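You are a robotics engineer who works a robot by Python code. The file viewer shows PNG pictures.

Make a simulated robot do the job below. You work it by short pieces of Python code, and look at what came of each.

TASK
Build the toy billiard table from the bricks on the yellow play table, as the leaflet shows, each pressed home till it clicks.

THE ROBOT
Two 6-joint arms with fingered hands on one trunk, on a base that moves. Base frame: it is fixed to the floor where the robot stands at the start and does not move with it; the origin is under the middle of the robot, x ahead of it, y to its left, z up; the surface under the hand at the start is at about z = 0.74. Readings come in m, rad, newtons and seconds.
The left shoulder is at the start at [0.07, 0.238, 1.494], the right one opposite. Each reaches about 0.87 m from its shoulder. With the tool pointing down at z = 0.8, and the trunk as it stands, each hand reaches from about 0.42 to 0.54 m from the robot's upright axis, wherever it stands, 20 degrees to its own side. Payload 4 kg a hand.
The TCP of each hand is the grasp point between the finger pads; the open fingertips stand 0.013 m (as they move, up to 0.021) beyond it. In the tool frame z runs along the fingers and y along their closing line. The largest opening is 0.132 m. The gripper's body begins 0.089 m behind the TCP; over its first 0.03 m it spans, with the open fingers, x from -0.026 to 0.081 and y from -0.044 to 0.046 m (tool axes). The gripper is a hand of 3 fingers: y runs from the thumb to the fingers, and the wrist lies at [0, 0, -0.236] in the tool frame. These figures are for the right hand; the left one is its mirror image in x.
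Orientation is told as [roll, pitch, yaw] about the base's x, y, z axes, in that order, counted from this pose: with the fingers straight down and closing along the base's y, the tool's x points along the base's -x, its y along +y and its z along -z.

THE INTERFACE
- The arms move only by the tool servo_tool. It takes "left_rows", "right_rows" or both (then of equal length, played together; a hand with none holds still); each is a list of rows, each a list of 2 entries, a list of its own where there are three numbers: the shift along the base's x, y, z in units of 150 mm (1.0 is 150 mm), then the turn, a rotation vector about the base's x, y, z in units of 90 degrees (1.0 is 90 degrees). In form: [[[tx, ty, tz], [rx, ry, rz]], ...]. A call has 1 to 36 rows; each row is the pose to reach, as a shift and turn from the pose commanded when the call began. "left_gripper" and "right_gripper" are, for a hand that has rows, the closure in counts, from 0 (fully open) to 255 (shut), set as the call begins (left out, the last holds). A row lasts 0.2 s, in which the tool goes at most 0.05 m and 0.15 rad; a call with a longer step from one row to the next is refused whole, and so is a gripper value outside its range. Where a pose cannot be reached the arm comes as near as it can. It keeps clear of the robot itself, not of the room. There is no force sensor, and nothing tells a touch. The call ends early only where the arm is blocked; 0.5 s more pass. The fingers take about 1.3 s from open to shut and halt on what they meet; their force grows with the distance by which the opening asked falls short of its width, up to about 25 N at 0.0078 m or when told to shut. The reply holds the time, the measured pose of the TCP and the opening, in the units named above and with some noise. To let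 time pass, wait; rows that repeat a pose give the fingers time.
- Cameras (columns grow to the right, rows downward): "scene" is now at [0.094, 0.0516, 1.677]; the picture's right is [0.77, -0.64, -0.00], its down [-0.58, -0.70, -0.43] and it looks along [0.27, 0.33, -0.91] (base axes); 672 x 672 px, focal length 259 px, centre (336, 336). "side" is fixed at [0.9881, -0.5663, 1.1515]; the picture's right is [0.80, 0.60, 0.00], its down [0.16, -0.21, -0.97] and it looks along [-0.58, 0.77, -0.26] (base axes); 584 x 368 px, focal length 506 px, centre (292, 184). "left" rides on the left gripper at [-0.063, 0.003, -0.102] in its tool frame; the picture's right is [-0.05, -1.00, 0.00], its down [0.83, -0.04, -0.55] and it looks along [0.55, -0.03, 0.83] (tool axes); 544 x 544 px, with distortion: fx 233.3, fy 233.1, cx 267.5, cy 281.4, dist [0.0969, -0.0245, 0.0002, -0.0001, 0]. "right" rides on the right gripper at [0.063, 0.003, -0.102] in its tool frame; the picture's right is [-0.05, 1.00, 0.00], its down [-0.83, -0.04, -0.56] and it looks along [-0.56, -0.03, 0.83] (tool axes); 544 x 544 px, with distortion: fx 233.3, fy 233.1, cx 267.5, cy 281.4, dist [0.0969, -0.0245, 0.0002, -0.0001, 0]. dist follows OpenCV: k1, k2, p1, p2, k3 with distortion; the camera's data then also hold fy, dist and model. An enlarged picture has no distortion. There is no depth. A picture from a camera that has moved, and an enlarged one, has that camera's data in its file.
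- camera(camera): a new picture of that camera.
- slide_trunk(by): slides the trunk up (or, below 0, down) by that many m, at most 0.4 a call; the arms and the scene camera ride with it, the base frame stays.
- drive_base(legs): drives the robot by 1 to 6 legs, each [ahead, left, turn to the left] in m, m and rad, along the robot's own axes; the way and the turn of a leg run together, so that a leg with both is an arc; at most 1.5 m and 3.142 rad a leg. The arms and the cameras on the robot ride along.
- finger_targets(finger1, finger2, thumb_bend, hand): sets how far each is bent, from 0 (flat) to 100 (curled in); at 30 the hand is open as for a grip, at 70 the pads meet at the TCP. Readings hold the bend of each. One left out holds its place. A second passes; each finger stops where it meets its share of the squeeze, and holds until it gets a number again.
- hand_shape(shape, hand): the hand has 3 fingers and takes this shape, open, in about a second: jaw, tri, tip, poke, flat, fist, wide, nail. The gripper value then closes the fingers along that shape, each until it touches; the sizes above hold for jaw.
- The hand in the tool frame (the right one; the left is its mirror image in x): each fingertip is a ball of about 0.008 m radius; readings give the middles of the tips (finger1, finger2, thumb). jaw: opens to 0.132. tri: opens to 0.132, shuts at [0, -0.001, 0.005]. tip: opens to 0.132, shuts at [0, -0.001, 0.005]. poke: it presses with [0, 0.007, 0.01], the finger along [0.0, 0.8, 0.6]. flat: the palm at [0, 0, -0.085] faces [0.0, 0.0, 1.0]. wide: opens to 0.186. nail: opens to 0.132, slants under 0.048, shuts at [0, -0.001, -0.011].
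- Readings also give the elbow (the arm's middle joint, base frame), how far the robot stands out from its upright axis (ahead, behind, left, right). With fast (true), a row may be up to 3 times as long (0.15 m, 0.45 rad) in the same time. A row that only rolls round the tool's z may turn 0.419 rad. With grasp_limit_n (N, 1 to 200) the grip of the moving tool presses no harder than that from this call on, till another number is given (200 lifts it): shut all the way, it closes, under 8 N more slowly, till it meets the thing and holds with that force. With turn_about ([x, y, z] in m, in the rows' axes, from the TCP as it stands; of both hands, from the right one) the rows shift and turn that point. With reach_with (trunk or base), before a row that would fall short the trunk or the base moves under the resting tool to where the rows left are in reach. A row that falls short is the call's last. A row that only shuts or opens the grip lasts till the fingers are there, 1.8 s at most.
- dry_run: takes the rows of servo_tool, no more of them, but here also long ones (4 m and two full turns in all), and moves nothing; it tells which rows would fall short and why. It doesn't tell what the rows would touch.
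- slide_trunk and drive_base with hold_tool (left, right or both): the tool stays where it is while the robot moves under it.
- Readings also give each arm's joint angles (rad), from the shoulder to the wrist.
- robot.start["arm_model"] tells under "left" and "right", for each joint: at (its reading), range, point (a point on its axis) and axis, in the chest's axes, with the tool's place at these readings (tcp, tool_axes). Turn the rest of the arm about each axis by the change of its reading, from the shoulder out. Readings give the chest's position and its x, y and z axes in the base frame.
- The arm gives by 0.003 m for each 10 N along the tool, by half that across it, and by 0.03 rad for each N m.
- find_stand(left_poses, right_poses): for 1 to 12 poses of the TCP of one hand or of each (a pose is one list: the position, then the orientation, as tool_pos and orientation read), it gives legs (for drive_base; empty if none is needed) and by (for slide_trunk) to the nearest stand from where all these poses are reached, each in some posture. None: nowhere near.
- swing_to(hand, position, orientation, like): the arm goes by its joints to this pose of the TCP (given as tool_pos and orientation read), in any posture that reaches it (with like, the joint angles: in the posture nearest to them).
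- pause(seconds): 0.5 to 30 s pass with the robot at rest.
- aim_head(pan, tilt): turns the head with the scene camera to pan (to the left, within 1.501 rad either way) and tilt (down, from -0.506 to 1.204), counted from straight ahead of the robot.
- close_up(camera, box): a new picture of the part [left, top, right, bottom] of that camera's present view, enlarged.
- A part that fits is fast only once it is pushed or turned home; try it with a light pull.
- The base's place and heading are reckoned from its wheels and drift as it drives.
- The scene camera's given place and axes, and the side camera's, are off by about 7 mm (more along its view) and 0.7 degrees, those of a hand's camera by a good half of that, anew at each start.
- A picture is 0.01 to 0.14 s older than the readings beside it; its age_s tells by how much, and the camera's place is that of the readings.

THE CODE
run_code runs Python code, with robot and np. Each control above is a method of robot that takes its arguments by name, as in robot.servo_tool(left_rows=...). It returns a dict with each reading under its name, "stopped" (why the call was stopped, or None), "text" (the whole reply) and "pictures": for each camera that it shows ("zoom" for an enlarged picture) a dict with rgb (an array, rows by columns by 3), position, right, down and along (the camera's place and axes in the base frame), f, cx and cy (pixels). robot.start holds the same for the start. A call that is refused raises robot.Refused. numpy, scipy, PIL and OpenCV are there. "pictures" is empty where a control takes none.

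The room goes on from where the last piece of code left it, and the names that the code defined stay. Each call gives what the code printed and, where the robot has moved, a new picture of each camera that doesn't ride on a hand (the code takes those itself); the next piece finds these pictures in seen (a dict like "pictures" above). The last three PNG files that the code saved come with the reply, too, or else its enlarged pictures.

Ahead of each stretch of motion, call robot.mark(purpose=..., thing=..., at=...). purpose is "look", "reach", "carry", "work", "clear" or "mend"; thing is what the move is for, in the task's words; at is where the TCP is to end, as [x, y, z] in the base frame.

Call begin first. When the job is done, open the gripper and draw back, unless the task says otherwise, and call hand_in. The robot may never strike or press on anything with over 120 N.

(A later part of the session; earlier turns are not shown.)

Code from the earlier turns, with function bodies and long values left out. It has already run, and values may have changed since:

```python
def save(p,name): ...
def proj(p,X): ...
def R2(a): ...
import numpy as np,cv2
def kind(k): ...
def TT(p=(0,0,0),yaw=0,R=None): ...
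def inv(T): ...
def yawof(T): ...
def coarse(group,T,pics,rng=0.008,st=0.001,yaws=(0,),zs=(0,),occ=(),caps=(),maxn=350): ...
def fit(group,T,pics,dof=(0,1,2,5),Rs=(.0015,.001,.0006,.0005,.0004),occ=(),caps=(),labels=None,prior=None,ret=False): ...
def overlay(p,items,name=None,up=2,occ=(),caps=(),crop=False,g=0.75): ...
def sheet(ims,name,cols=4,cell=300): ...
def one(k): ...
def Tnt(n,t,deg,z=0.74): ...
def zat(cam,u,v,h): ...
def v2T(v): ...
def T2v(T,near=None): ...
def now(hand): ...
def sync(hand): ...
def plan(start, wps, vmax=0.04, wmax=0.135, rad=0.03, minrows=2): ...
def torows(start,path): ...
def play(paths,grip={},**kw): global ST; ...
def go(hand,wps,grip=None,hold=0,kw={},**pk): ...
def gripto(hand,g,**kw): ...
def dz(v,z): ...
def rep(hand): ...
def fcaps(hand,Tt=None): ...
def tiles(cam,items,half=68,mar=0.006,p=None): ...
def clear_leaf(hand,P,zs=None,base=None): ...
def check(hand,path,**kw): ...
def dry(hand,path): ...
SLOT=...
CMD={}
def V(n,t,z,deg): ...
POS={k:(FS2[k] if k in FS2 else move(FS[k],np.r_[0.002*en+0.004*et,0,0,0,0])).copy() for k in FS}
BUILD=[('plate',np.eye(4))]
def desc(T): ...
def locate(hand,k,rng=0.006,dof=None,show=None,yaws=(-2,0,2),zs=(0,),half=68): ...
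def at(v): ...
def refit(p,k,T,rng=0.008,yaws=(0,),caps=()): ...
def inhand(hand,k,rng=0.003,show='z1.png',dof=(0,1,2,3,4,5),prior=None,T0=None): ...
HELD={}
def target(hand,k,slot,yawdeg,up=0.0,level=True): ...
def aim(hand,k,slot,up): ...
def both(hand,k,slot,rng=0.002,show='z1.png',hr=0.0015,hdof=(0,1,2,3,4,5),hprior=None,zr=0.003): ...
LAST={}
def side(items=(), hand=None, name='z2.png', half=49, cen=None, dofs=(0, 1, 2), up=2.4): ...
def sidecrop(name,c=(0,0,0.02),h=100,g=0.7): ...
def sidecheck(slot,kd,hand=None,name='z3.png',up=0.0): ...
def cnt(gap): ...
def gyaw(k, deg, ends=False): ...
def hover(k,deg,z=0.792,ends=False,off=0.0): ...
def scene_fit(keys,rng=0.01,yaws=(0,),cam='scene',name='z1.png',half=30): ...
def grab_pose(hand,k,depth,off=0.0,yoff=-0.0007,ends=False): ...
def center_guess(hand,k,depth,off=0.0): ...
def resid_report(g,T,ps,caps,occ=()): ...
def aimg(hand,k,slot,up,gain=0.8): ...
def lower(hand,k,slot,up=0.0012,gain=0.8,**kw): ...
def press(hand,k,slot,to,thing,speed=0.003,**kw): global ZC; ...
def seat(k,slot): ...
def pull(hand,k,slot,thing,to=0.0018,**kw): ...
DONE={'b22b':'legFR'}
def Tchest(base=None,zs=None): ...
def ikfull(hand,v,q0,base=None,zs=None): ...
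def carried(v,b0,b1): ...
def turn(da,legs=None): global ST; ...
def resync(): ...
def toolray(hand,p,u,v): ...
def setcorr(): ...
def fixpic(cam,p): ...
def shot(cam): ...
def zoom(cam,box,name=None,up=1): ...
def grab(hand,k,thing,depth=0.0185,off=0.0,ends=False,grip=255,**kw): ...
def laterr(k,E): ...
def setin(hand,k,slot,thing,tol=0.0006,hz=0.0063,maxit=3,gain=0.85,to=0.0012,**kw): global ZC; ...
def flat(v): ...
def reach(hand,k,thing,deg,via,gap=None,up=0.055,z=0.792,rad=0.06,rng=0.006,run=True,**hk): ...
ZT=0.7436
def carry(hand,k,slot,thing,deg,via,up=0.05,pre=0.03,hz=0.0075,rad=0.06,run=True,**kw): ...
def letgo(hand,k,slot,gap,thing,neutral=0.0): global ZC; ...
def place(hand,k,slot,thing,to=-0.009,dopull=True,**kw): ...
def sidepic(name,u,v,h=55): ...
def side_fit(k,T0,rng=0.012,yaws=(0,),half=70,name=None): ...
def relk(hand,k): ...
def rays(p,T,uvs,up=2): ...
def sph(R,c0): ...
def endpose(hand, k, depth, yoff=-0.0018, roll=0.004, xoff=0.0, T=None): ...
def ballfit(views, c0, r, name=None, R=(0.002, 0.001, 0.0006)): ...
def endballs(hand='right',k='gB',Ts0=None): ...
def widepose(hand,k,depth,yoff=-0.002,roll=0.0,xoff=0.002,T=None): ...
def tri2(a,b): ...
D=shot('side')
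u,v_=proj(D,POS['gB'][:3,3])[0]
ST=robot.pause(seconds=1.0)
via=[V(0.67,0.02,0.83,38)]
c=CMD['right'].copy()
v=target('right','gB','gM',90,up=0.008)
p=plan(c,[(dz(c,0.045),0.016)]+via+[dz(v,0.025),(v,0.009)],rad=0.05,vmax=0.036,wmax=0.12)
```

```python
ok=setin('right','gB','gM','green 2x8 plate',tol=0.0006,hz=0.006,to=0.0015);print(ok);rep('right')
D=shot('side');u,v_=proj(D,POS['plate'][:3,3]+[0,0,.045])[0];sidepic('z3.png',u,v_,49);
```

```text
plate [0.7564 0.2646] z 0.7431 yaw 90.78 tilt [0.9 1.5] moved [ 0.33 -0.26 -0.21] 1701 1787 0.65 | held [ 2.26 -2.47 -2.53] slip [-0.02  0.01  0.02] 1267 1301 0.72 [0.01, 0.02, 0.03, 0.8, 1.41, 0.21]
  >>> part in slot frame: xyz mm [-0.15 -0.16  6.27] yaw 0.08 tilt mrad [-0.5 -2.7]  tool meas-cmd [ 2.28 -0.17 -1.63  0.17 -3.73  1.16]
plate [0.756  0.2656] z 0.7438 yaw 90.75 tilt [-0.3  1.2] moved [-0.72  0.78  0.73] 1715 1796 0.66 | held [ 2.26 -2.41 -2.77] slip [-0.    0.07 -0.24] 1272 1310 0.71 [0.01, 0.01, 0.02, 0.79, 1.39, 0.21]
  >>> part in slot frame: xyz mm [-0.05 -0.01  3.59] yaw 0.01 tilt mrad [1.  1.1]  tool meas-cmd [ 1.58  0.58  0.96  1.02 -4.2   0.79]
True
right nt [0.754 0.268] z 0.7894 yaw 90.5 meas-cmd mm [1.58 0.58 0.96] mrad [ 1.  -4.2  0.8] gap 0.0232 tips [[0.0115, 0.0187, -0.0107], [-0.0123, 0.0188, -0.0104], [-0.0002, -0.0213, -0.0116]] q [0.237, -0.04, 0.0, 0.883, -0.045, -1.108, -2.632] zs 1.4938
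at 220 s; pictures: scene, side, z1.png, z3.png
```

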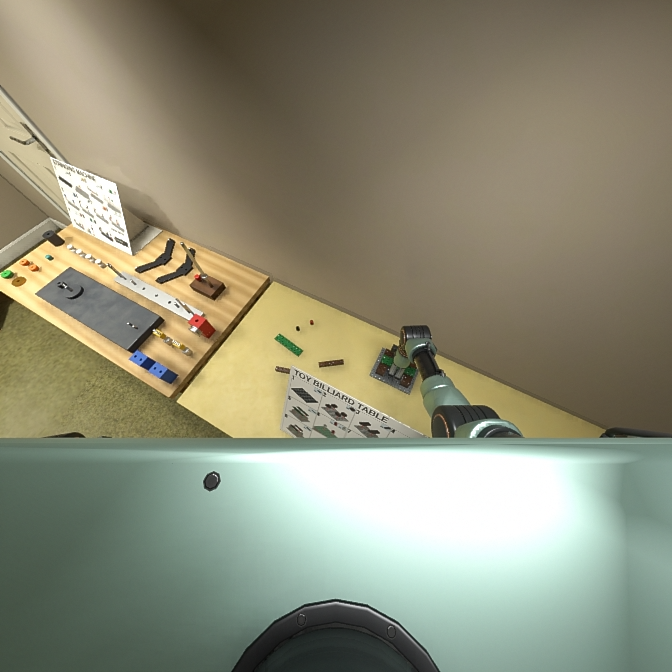

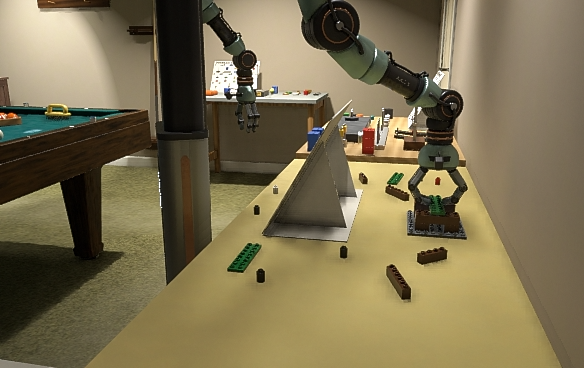

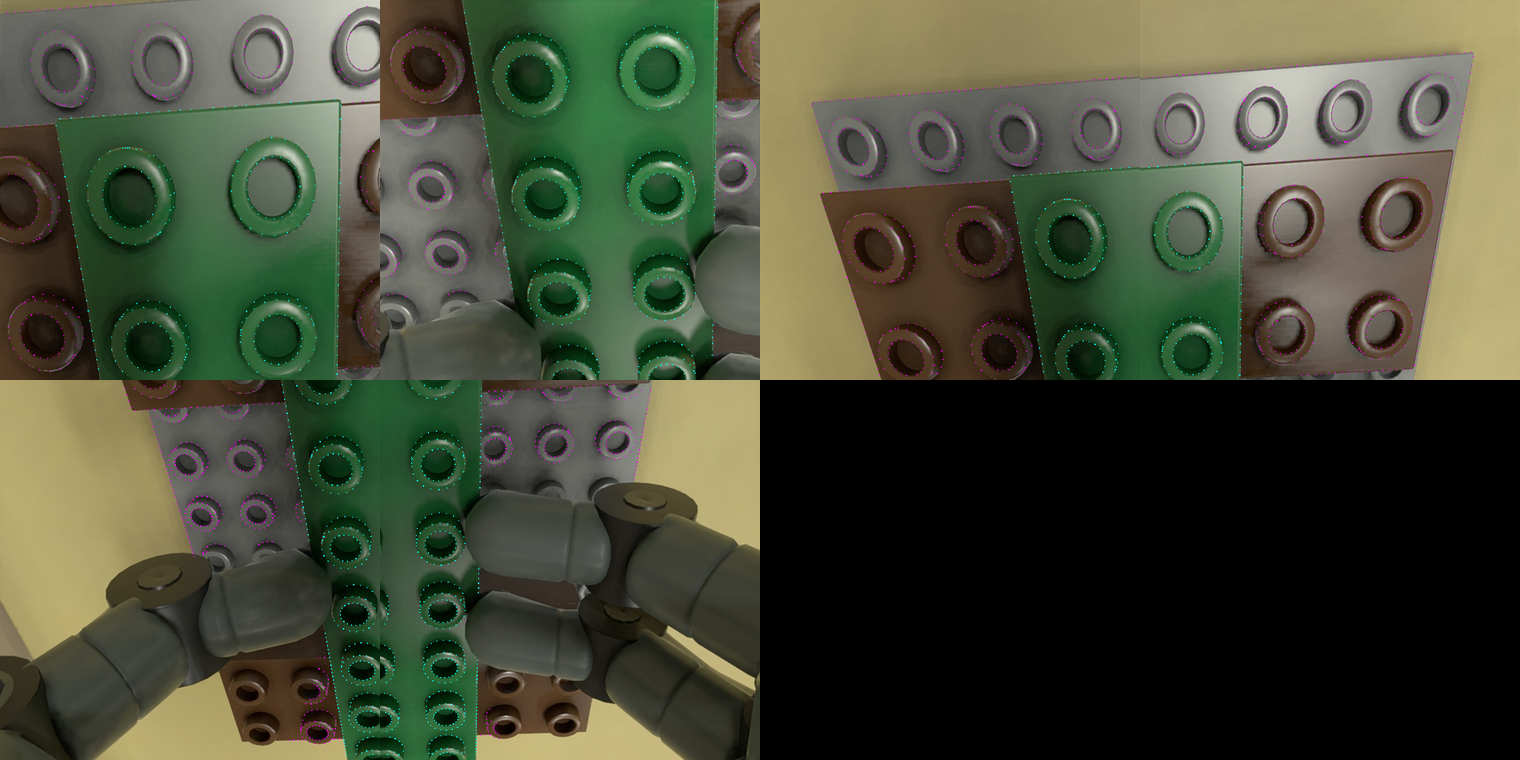

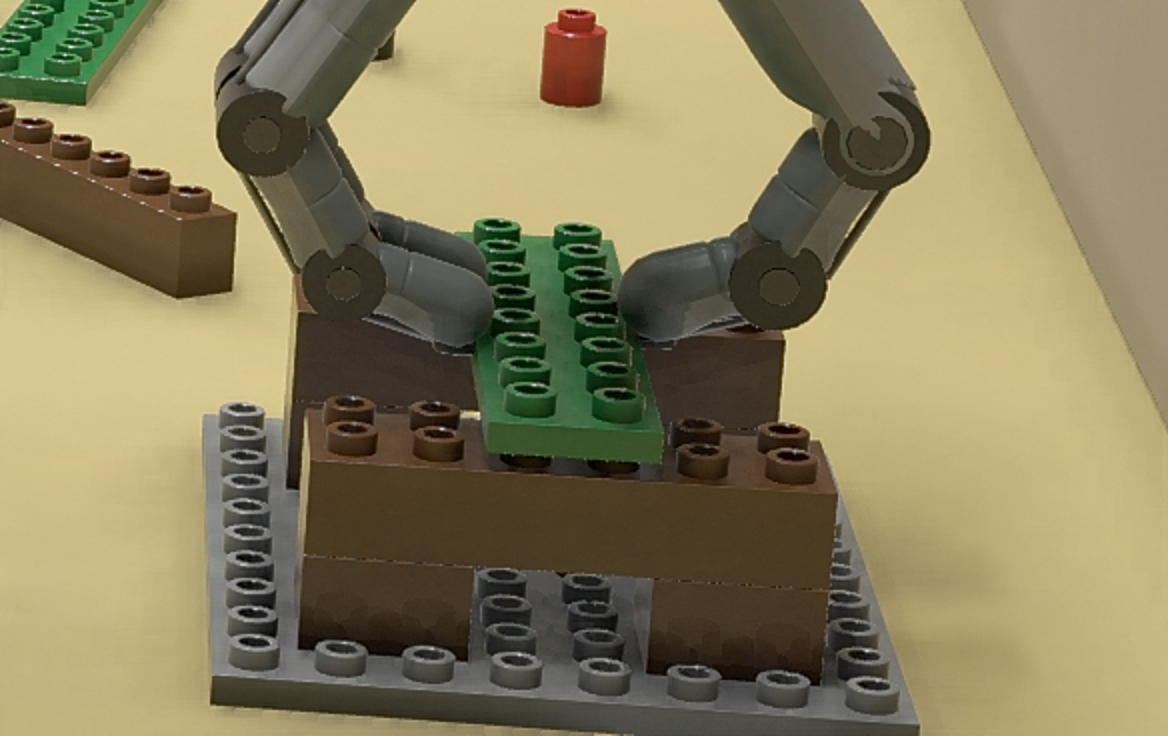

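```python
def chk(hand,k,slot,E0=None,rng=0.003,show='z1.png',zr=0.003,hdof=(0,1,2,3,4,5),hr=0.0):
    # pose of a part that is not held, in its slot's frame
    E0=LAST['E'] if E0 is None else E0;Tt=now(hand);caps=fcaps(hand,Tt);g=one(k);rd=kind(k)=='r';p0=shot(hand)
    Tb=TT(POS['plate'][:3,3],yawof(POS['plate']));G=BUILD+[(kind(k),SLOT[slot]@E0)]
    pb=tiles(hand,[(G,Tb)],half=85,mar=rng,p=p0)
    Tb,s=coarse(G,Tb,pb,rng=rng,st=max(.0007,rng/6),zs=np.arange(-zr,zr+1e-6,.00075),caps=caps,maxn=200)
    Th=Tb@SLOT[slot]@E0;ph=tiles(hand,[(g,Th)],half=60,mar=.003,p=p0)
    for it in range(2):
        Tb,ib=fit(BUILD,Tb,pb,dof=range(6),caps=caps,occ=[(kind(k),Th)],Rs=(.0012,.0008,.0006,.0005,.0004) if it==0 else (.0005,.0004))
        occ=[(a,Tb@b) for a,b in BUILD]
        if it==0:
            Th=Tb@SLOT[slot]@E0
            Th,s=coarse(g,Th,ph,rng=max(hr,.0005),st=.0005,yaws=np.radians([0] if rd or hr==0 else [-1.5,0,1.5]),zs=np.arange(-E0[2,3],0.0015,.0006),caps=caps,occ=occ)
        Th,ih=fit(g,Th,ph,dof=[d for d in hdof if not(rd and d==5)],caps=caps,occ=occ,Rs=(.0012,.0008,.0006,.0005,.0004) if it==0 else (.0005,.0004))
    mv=(Tb[:3,3]-POS['plate'][:3,3])*1e3;POS['plate']=Tb;E=inv(Tb@SLOT[slot])@Th;yw=(np.degrees(yawof(E))+45)%90-45;H=inv(Tt)@Th;HELD[hand]=H
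    print('plate',desc(Tb),'moved',mv.round(2),ib['n'],ib['N'],ib['sg'],'| part in tool',(H[:3,3]*1e3).round(2),ih['n'],ih['N'],ih['sg'],ih['sd'])
    print('  >>> part in slot frame: xyz mm',(E[:3,3]*1e3).round(2),'yaw %.2f'%(0 if rd else yw),'tilt mrad',(E[:2,2]*1e3).round(1),' tool meas-cmd',((T2v(Tt,CMD[hand][5])-CMD[hand])*1e3).round(2))
    LAST.update(ph=ph,pb=pb,Th=Th,Tb=Tb,Tt=Tt,caps=caps,E=E)
    if show:sheet([overlay(p,[(g,Th),(BUILD,Tb)],caps=caps,up=1.5) for p in ph[:2]+pb][:8],show,4,380)
    return E
c=CMD['right'].copy();v=dz(c,0.030);robot.mark(purpose="work",thing="green 2x8 plate",at=at(dz(c,0.008)))
p=plan(c,[(dz(c,0.002),0.0015),(v,0.012)],rad=0.0005)
play({'right':p},{'right':cnt(0.034)},grasp_limit_n=200)
ST=robot.finger_targets(finger1=69,finger2=69,thumb_bend=69,hand='right');rep('right');print(ST['right_shape'],ST['right_bend'])
E=chk('right','gB','gM')
D=shot('side');u,v_=proj(D,POS['plate'][:3,3]+[0,0,.055])[0];sidepic('z3.png',u,v_,49);
```

```text
right nt [0.754 0.268] z 0.8164 yaw 90.5 meas-cmd mm [ 2.24  1.21 -2.03] mrad [ 1.  -4.3 -0.2] gap 0.0001 tips [[0.012, 0.0044, -0.0005], [-0.0113, 0.0052, -0.0013], [0.0004, -0.0042, -0.0025]] q [0.18, -0.042, 0.0, 1.063, -0.045, -1.23, -2.637] zs 1.4938
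fingers [73.0, 73.0, 69.0]
plate [0.7576 0.2656] z 0.7426 yaw 90.14 tilt [ 1.3 -5.5] moved [ 1.44  0.57 -1.16] 482 2183 0.93 | part in tool [ 2.68 -4.08 25.44] 149 535 1.45 [0.14, 0.07, 0.2, 7.39, 13.84, 1.86]
  >>> part in slot frame: xyz mm [ 0.36 -1.25  3.57] yaw 0.33 tilt mrad [-11.9 153.6]  tool meas-cmd [ 2.24  1.21 -2.03  0.99 -4.28 -0.22]
at 224 s; pictures: scene, side, z1.png, z3.png
```

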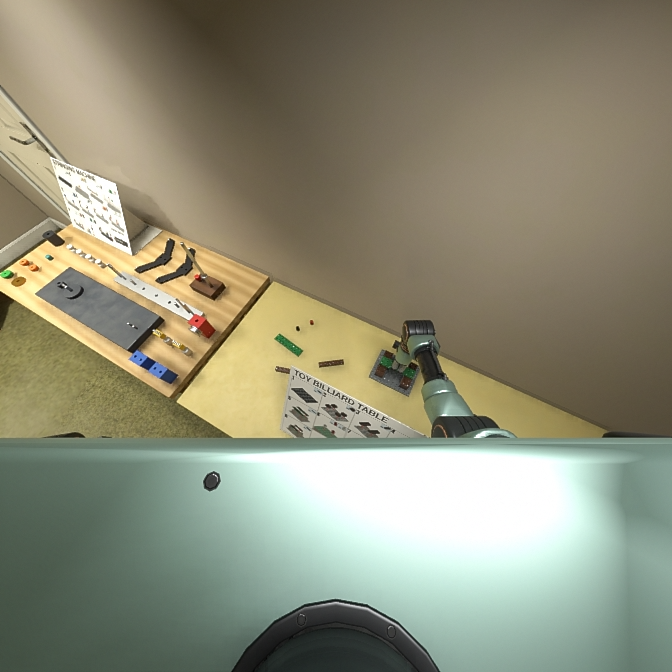

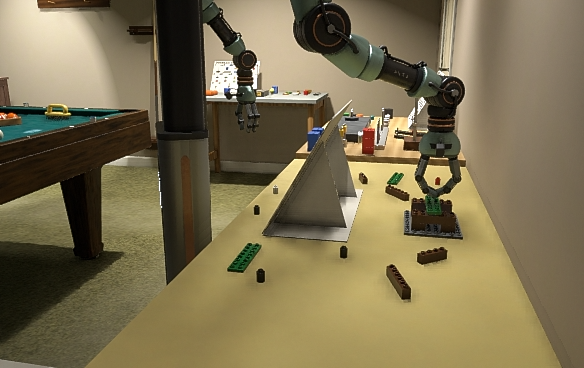

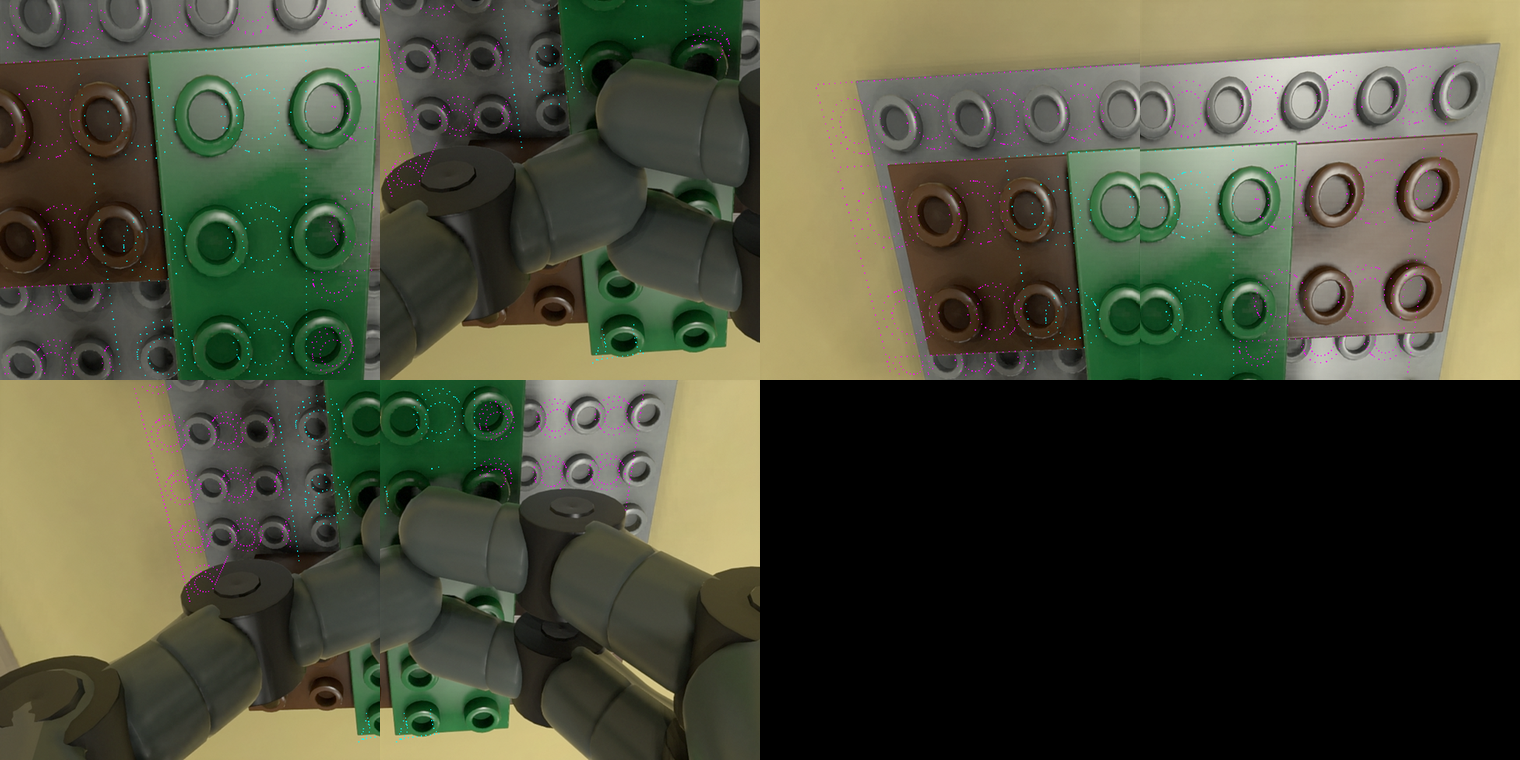

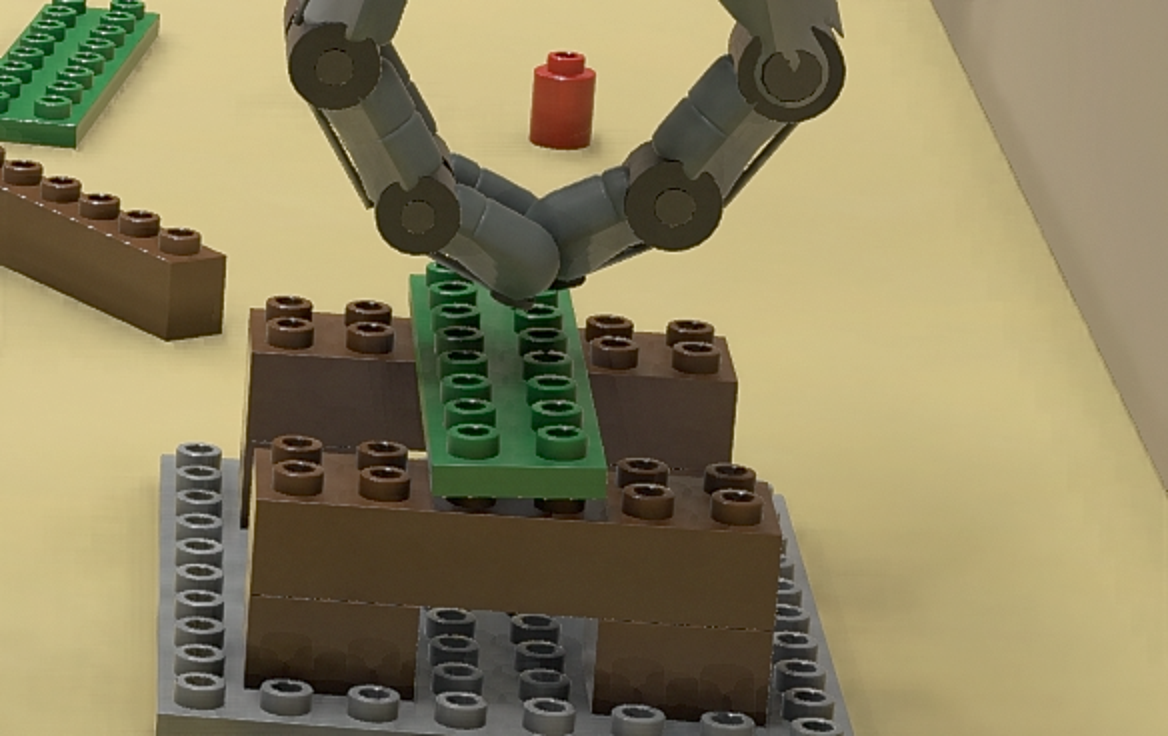

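```python
POS['plate']=Tnt(0.746,0.2656,90.5,ZT)
E=chk('right','gB','gM',E0=TT([0,0,.0036]),rng=0.006)
```

```text
plate [0.7489 0.2653] z 0.7423 yaw 90.13 tilt [-0.9  0.6] moved [ 2.76  0.91 -1.3 ] 2162 2263 0.63 | part in tool [ 3.04  5.87 25.35] 530 541 0.8 [0.04, 0.02, 0.06, 1.51, 3.73, 0.53]
  >>> part in slot frame: xyz mm [-0.11 -0.07  3.87] yaw 0.02 tilt mrad [ 1.7 56.5]  tool meas-cmd [ 2.24  1.21 -2.03  0.99 -4.28 -0.22]
at 224 s; pictures: z1.png
```

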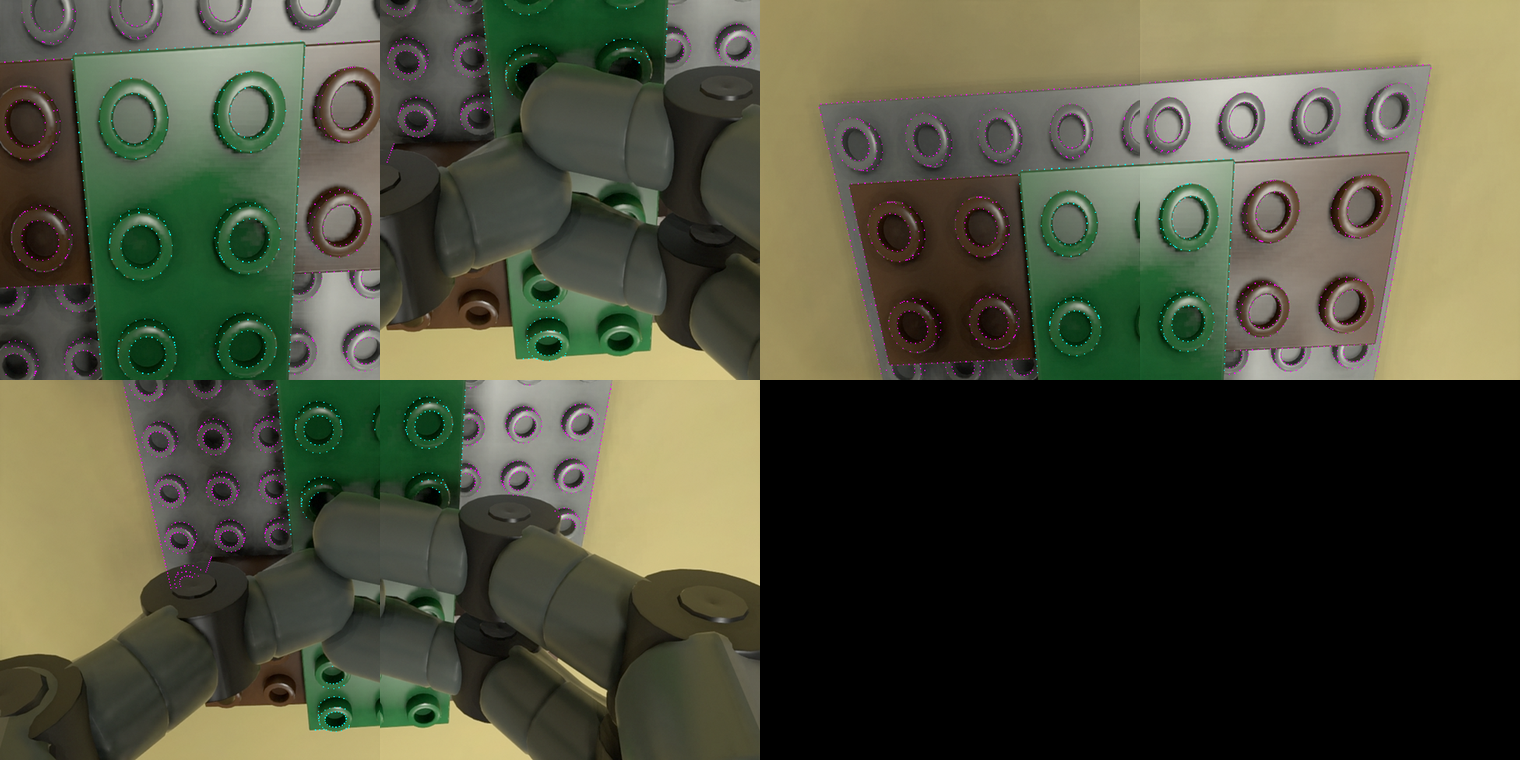

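```python
def toppose(hand,k,slot,depth,xoff=0.002,yoff=-0.0017):
    # command that puts the SEATED part's bottom at this depth in the tool
    return widepose(hand,k,depth,yoff=yoff,xoff=xoff,T=POS['plate']@SLOT[slot])
v=toppose('right','gB','gM',0.001);c=CMD['right'];print((v-c)*1e3)
robot.mark(purpose="work",thing="green 2x8 plate",at=at(v))
go('right',[(dz(v,0.022),0.005),(v,0.0035)],rad=0.001,hold=1);rep('right')
E=chk('right','gB','gM')
D=shot('side');u,v_=proj(D,POS['plate'][:3,3]+[0,0,.05])[0];sidepic('z3.png',u,v_,49);
```

```text
[ -6.35008286  -3.75336272 -28.30409973  10.8711564    4.79689136
  -5.96223952]
right nt [0.746 0.265] z 0.8054 yaw 90.3 meas-cmd mm [ 2.07 -1.37 15.27] mrad [-2.6 -4.8  2.8] gap 0.0086 tips [[0.0124, 0.0073, 0.0018], [-0.0117, 0.0063, 0.002], [0.0, -0.0132, 0.0035]] q [0.204, -0.044, 0.0, 0.977, -0.047, -1.182, -2.628] zs 1.494
plate [0.749  0.2629] z 0.7434 yaw 90.25 tilt [1.2 2.1] moved [ 1.12 -2.18  1.13] 1879 1950 0.66 | part in tool [ 2.13 -3.11 17.11] 780 799 0.84 [0.03, 0.02, 0.04, 1.33, 2.69, 0.31]
  >>> part in slot frame: xyz mm [-0.03 -0.06  0.08] yaw 0.02 tilt mrad [2.  1.3]  tool meas-cmd [ 2.07 -1.37 15.27 -2.63 -4.79  2.77]
at 226 s; pictures: scene, side, z1.png, z3.png
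```

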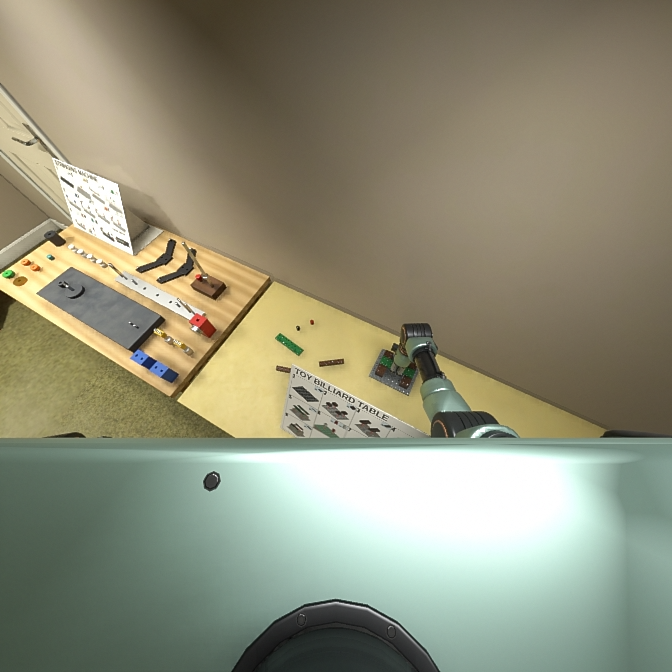

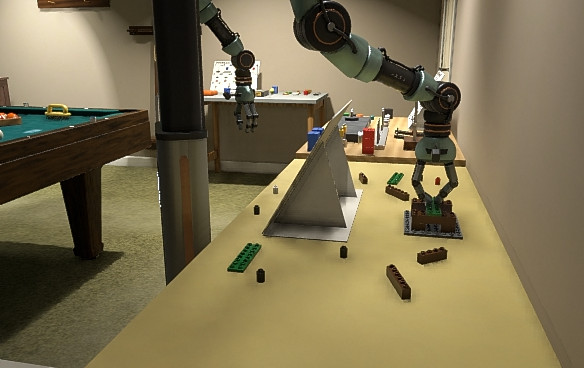

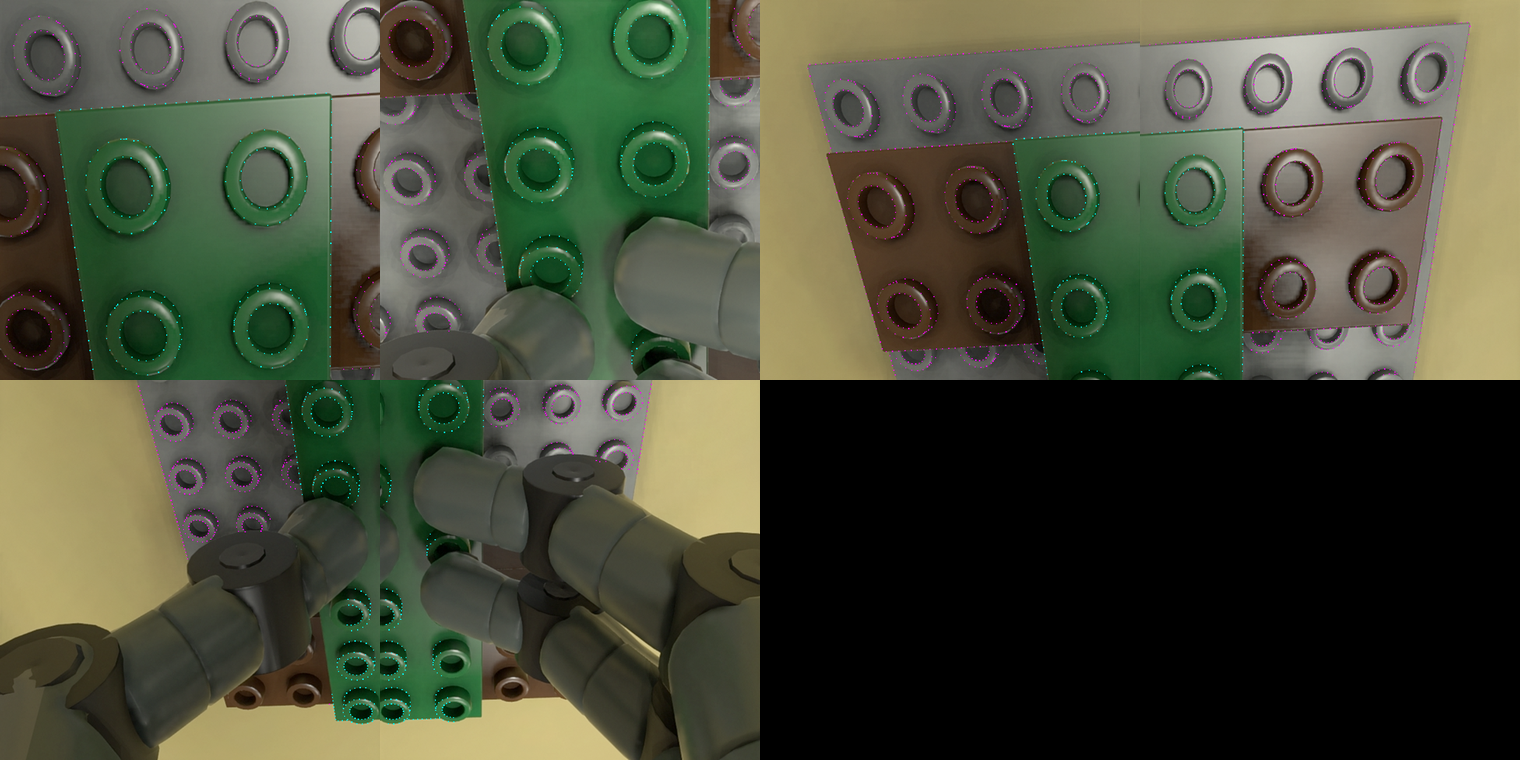

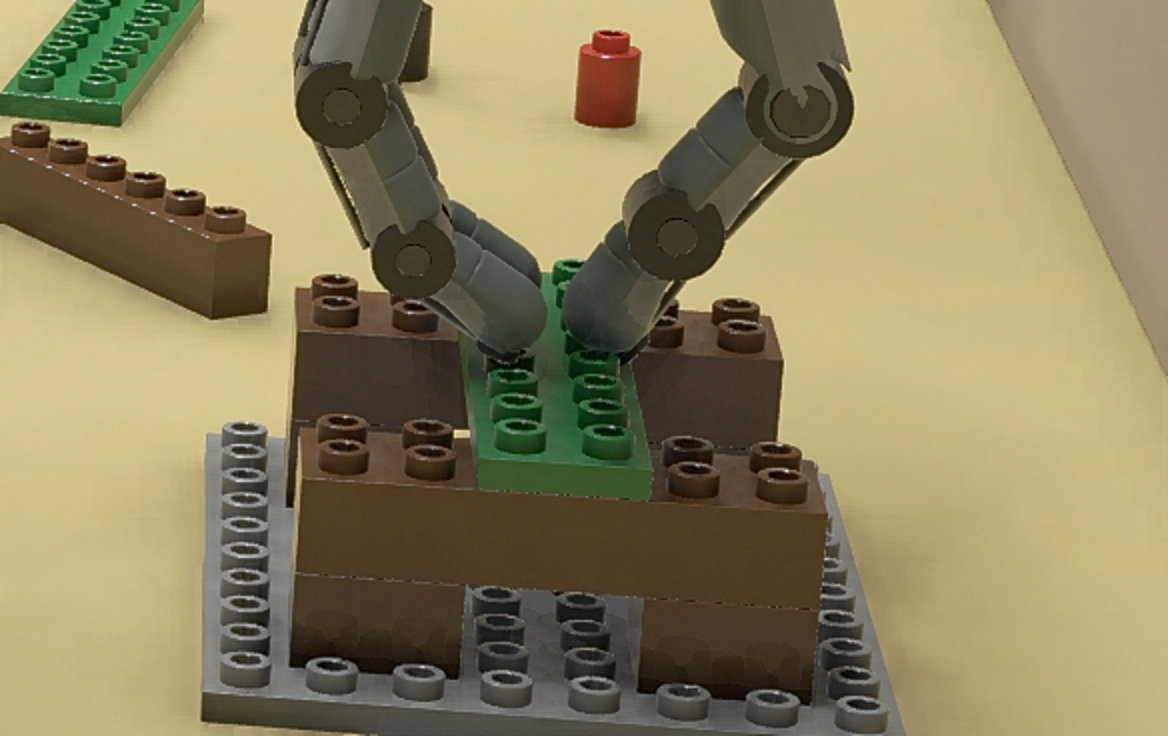

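```python
c=CMD['right'].copy();v=dz(flat(c),0.034);robot.mark(purpose="clear",thing="green 2x8 plate",at=at(v))
go('right',[(v,0.012)])
E=chk('right','gB','gM',show=None);seat('gB','gM')
BUILD.append(('g',SLOT['gM']));DONE['gB']='gM'
POS['gA']=TT([*POS['gA'][:2,3],ZT],yawof(POS['gA']))
c=CMD['right'].copy();v=hover('gA',90,0.772)
p=plan(c,[V(0.68,0.04,0.84,90),V(0.52,-0.03,0.84,90),dz(v,0.035),(v,0.015)],rad=0.06);check('right',p);dry('right',p)
```

```text
plate [0.7465 0.2653] z 0.7425 yaw 90.35 tilt [-0.3 -0.8] moved [-3.34  1.18 -0.91] 1010 2202 1.14 | part in tool [ 1.92  0.67 34.32] 350 706 1.32 [0.1, 0.06, 0.14, 5.07, 10.3, 1.0]
  >>> part in slot frame: xyz mm [-0.01  0.58  1.28] yaw 0.05 tilt mrad [ 10.3 -16.5]  tool meas-cmd [ 1.67  0.89 -1.22 -0.64  2.96  3.69]
  seat: z 0.77 mm tilt [ 2.6 39.5] 325 1.38
check right rows 18 ik err 0.000 arm clr 0.065 hand clr 0.048 qmin [-1.05 -0.03  1.18] qmax [0.1  0.5  1.81]
every row is in reach
right fingertips at the last pose, as now bent (base frame): [[0.345, 0.119, 0.766], [0.336, 0.14, 0.767], [0.36, 0.138, 0.768]]
at 227 s; pictures: scene, side, 1294_zoom.png, 1295_zoom.png, 1296_zoom.png
```

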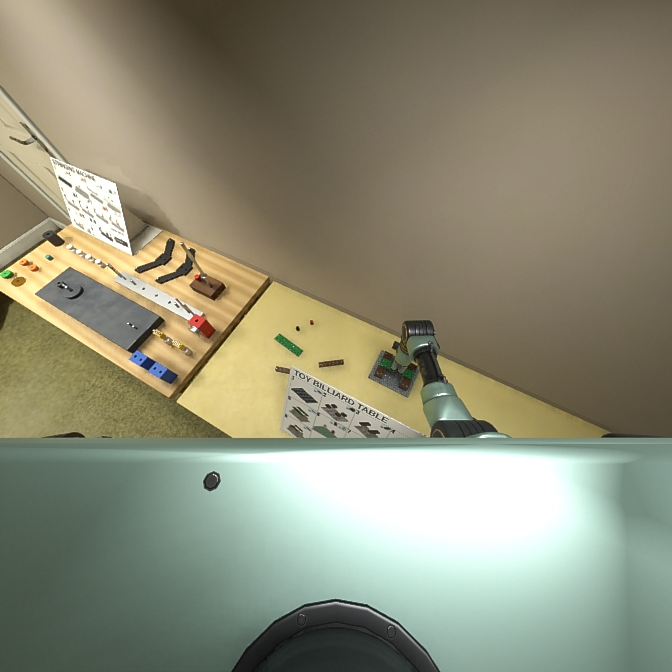

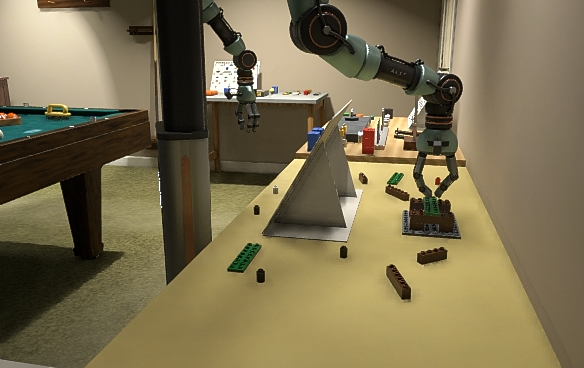

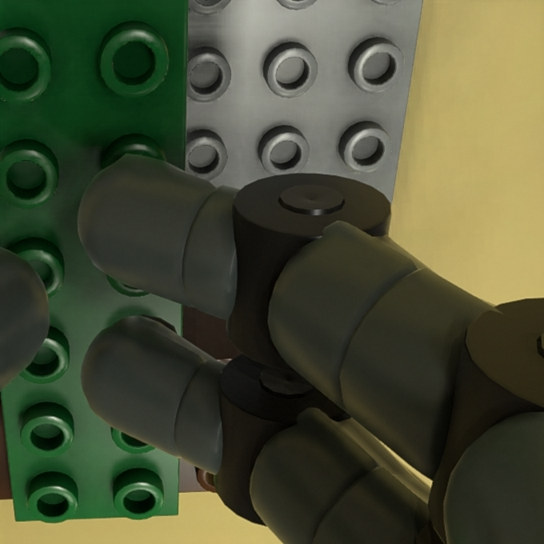

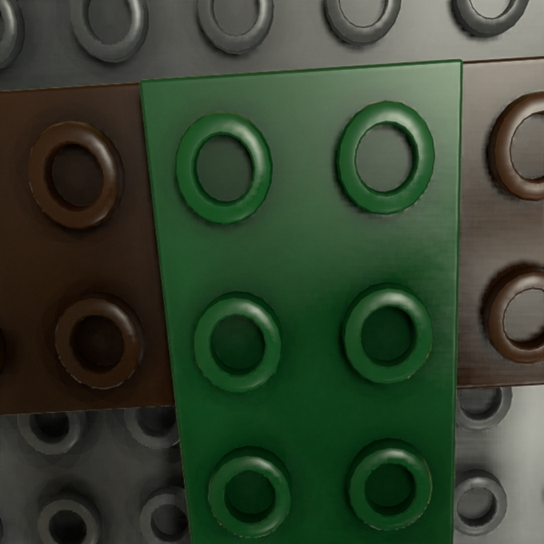

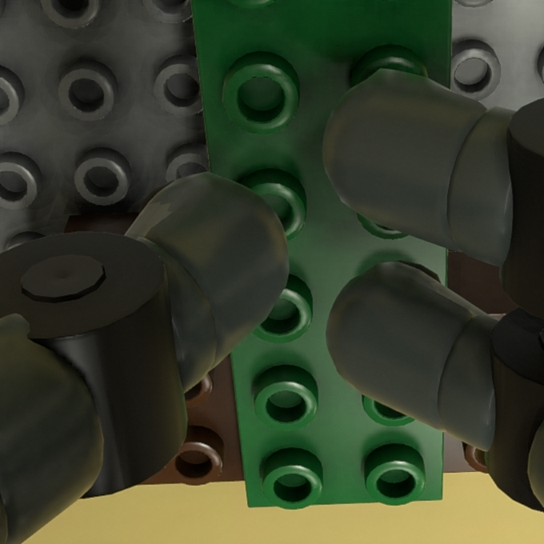

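```python
BUILD.pop();POS['plate']=Tnt(0.744,0.2645,90.3,ZT)
E=chk('right','gB','gM',E0=TT([0,0,.0005]),rng=0.006);seat('gB','gM');BUILD.append(('g',SLOT['gM']));rep('right');print(ST['right_shape'],ST['right_bend'])
D=shot('side');u,v_=proj(D,POS['plate'][:3,3]+[0,0,.05])[0];sidepic('z3.png',u,v_,49);
```

```text
plate [0.7442 0.2652] z 0.7435 yaw 90.36 tilt [1.  1.7] moved [-0.11  0.68 -0.15] 2110 2187 0.62 | part in tool [ 1.97  2.24 34.55] 686 699 0.77 [0.03, 0.02, 0.05, 1.6, 3.5, 0.34]
  >>> part in slot frame: xyz mm [-0.06 -0.08  0.12] yaw 0.02 tilt mrad [2.1 2.9]  tool meas-cmd [ 1.67  0.89 -1.22 -0.64  2.96  3.69]
  seat: z 0.05 mm tilt [ 0.3 -6.7] 684 0.78
right nt [0.747 0.267] z 0.8229 yaw 90.4 meas-cmd mm [ 1.67  0.89 -1.22] mrad [-0.6  3.   3.7] gap 0.0091 tips [[0.0114, 0.0107, 0.0053], [-0.0117, 0.0098, 0.0053], [-0.0001, -0.0115, 0.0041]] q [0.157, -0.051, 0.0, 1.112, -0.056, -1.267, -2.63] zs 1.4931
fingers [69.0, 69.0, 69.0]
at 227 s; pictures: z1.png, z3.png
```

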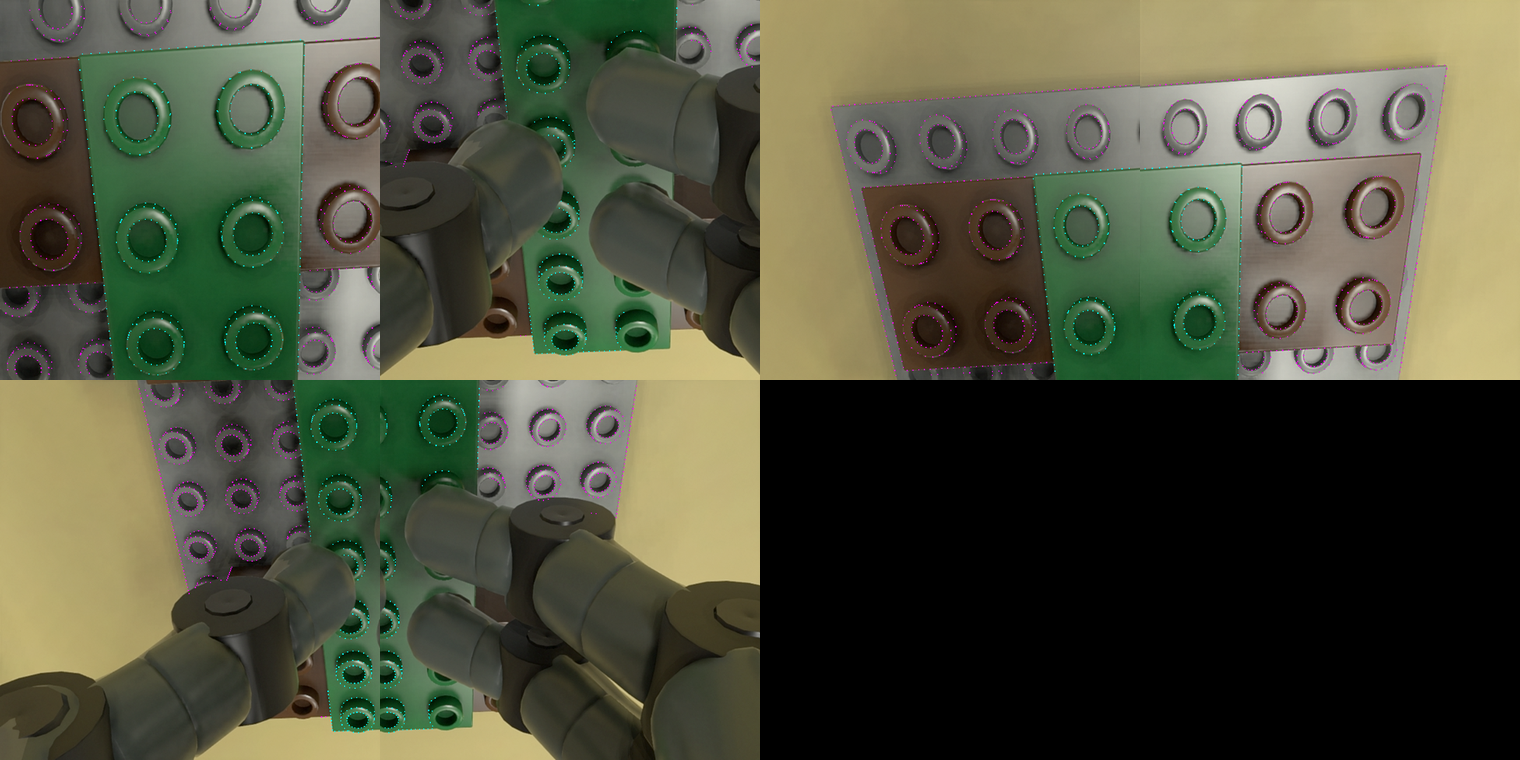

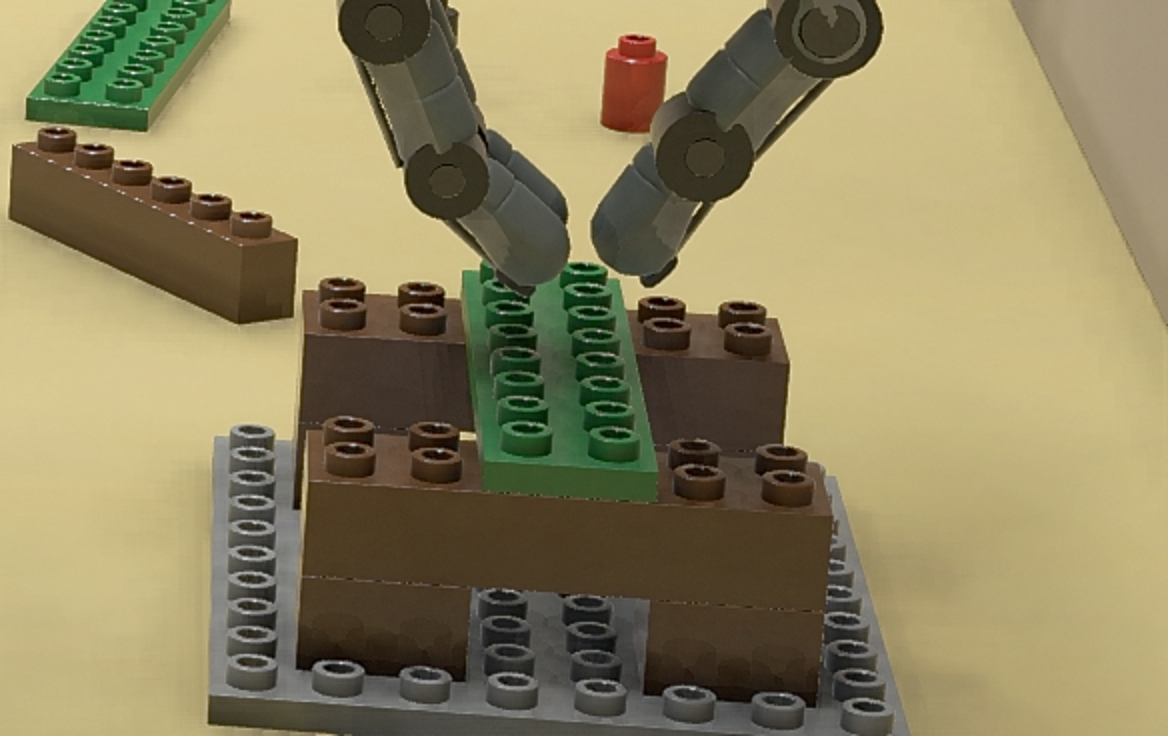

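```python
c=CMD['right'].copy();v=hover('gA',90,0.772);v[:2]-=[0.0015,0]
p=plan(c,[V(0.68,0.04,0.84,90),V(0.52,-0.035,0.84,90),dz(v,0.035),(v,0.015)],rad=0.06)
robot.mark(purpose="reach",thing="green 2x8 plate",at=at(dz(v,-0.031)))
play({'right':np.vstack([p,p[-1:]])},{'right':cnt(0.031)});rep('right');print(ST['right_shape'],ST['right_bend'])
locate('right','gA',0.006,show='z1.png',zs=(-.002,0,.002),dof=(0,1,2,3,4,5));relk('right','gA');save(shot('right'),'z2.png')
```

```text
right nt [ 0.373 -0.017] z 0.7711 yaw 90.5 meas-cmd mm [ 1.61  0.91 -0.92] mrad [-5.9 -2.6  1.5] gap 0.0337 tips [[0.0114, 0.0241, -0.0107], [-0.0119, 0.0239, -0.0105], [0.0002, -0.0248, -0.0116]] q [-0.955, 0.14, 0.0, 1.541, 0.143, -0.579, -2.665] zs 1.4946
nail [65.0, 65.0, 49.0]
gA [ 0.377 -0.017] z 0.7438 yaw 90.17 tilt [ 0.7 -1.5] moved [4.1 2.2 0.2] 2.66 {'n': 1086, 'N': 1124, 'sg': 0.92, 'sd': [0.02, 0.03, 0.06, 1.51, 2.62, 0.32]}
  part in tool: mm [ 0.56 -3.97 27.35] up mrad [-1.1 -6.6] yaw -0.35
at 232 s; pictures: scene, side, z1.png, z2.png
```

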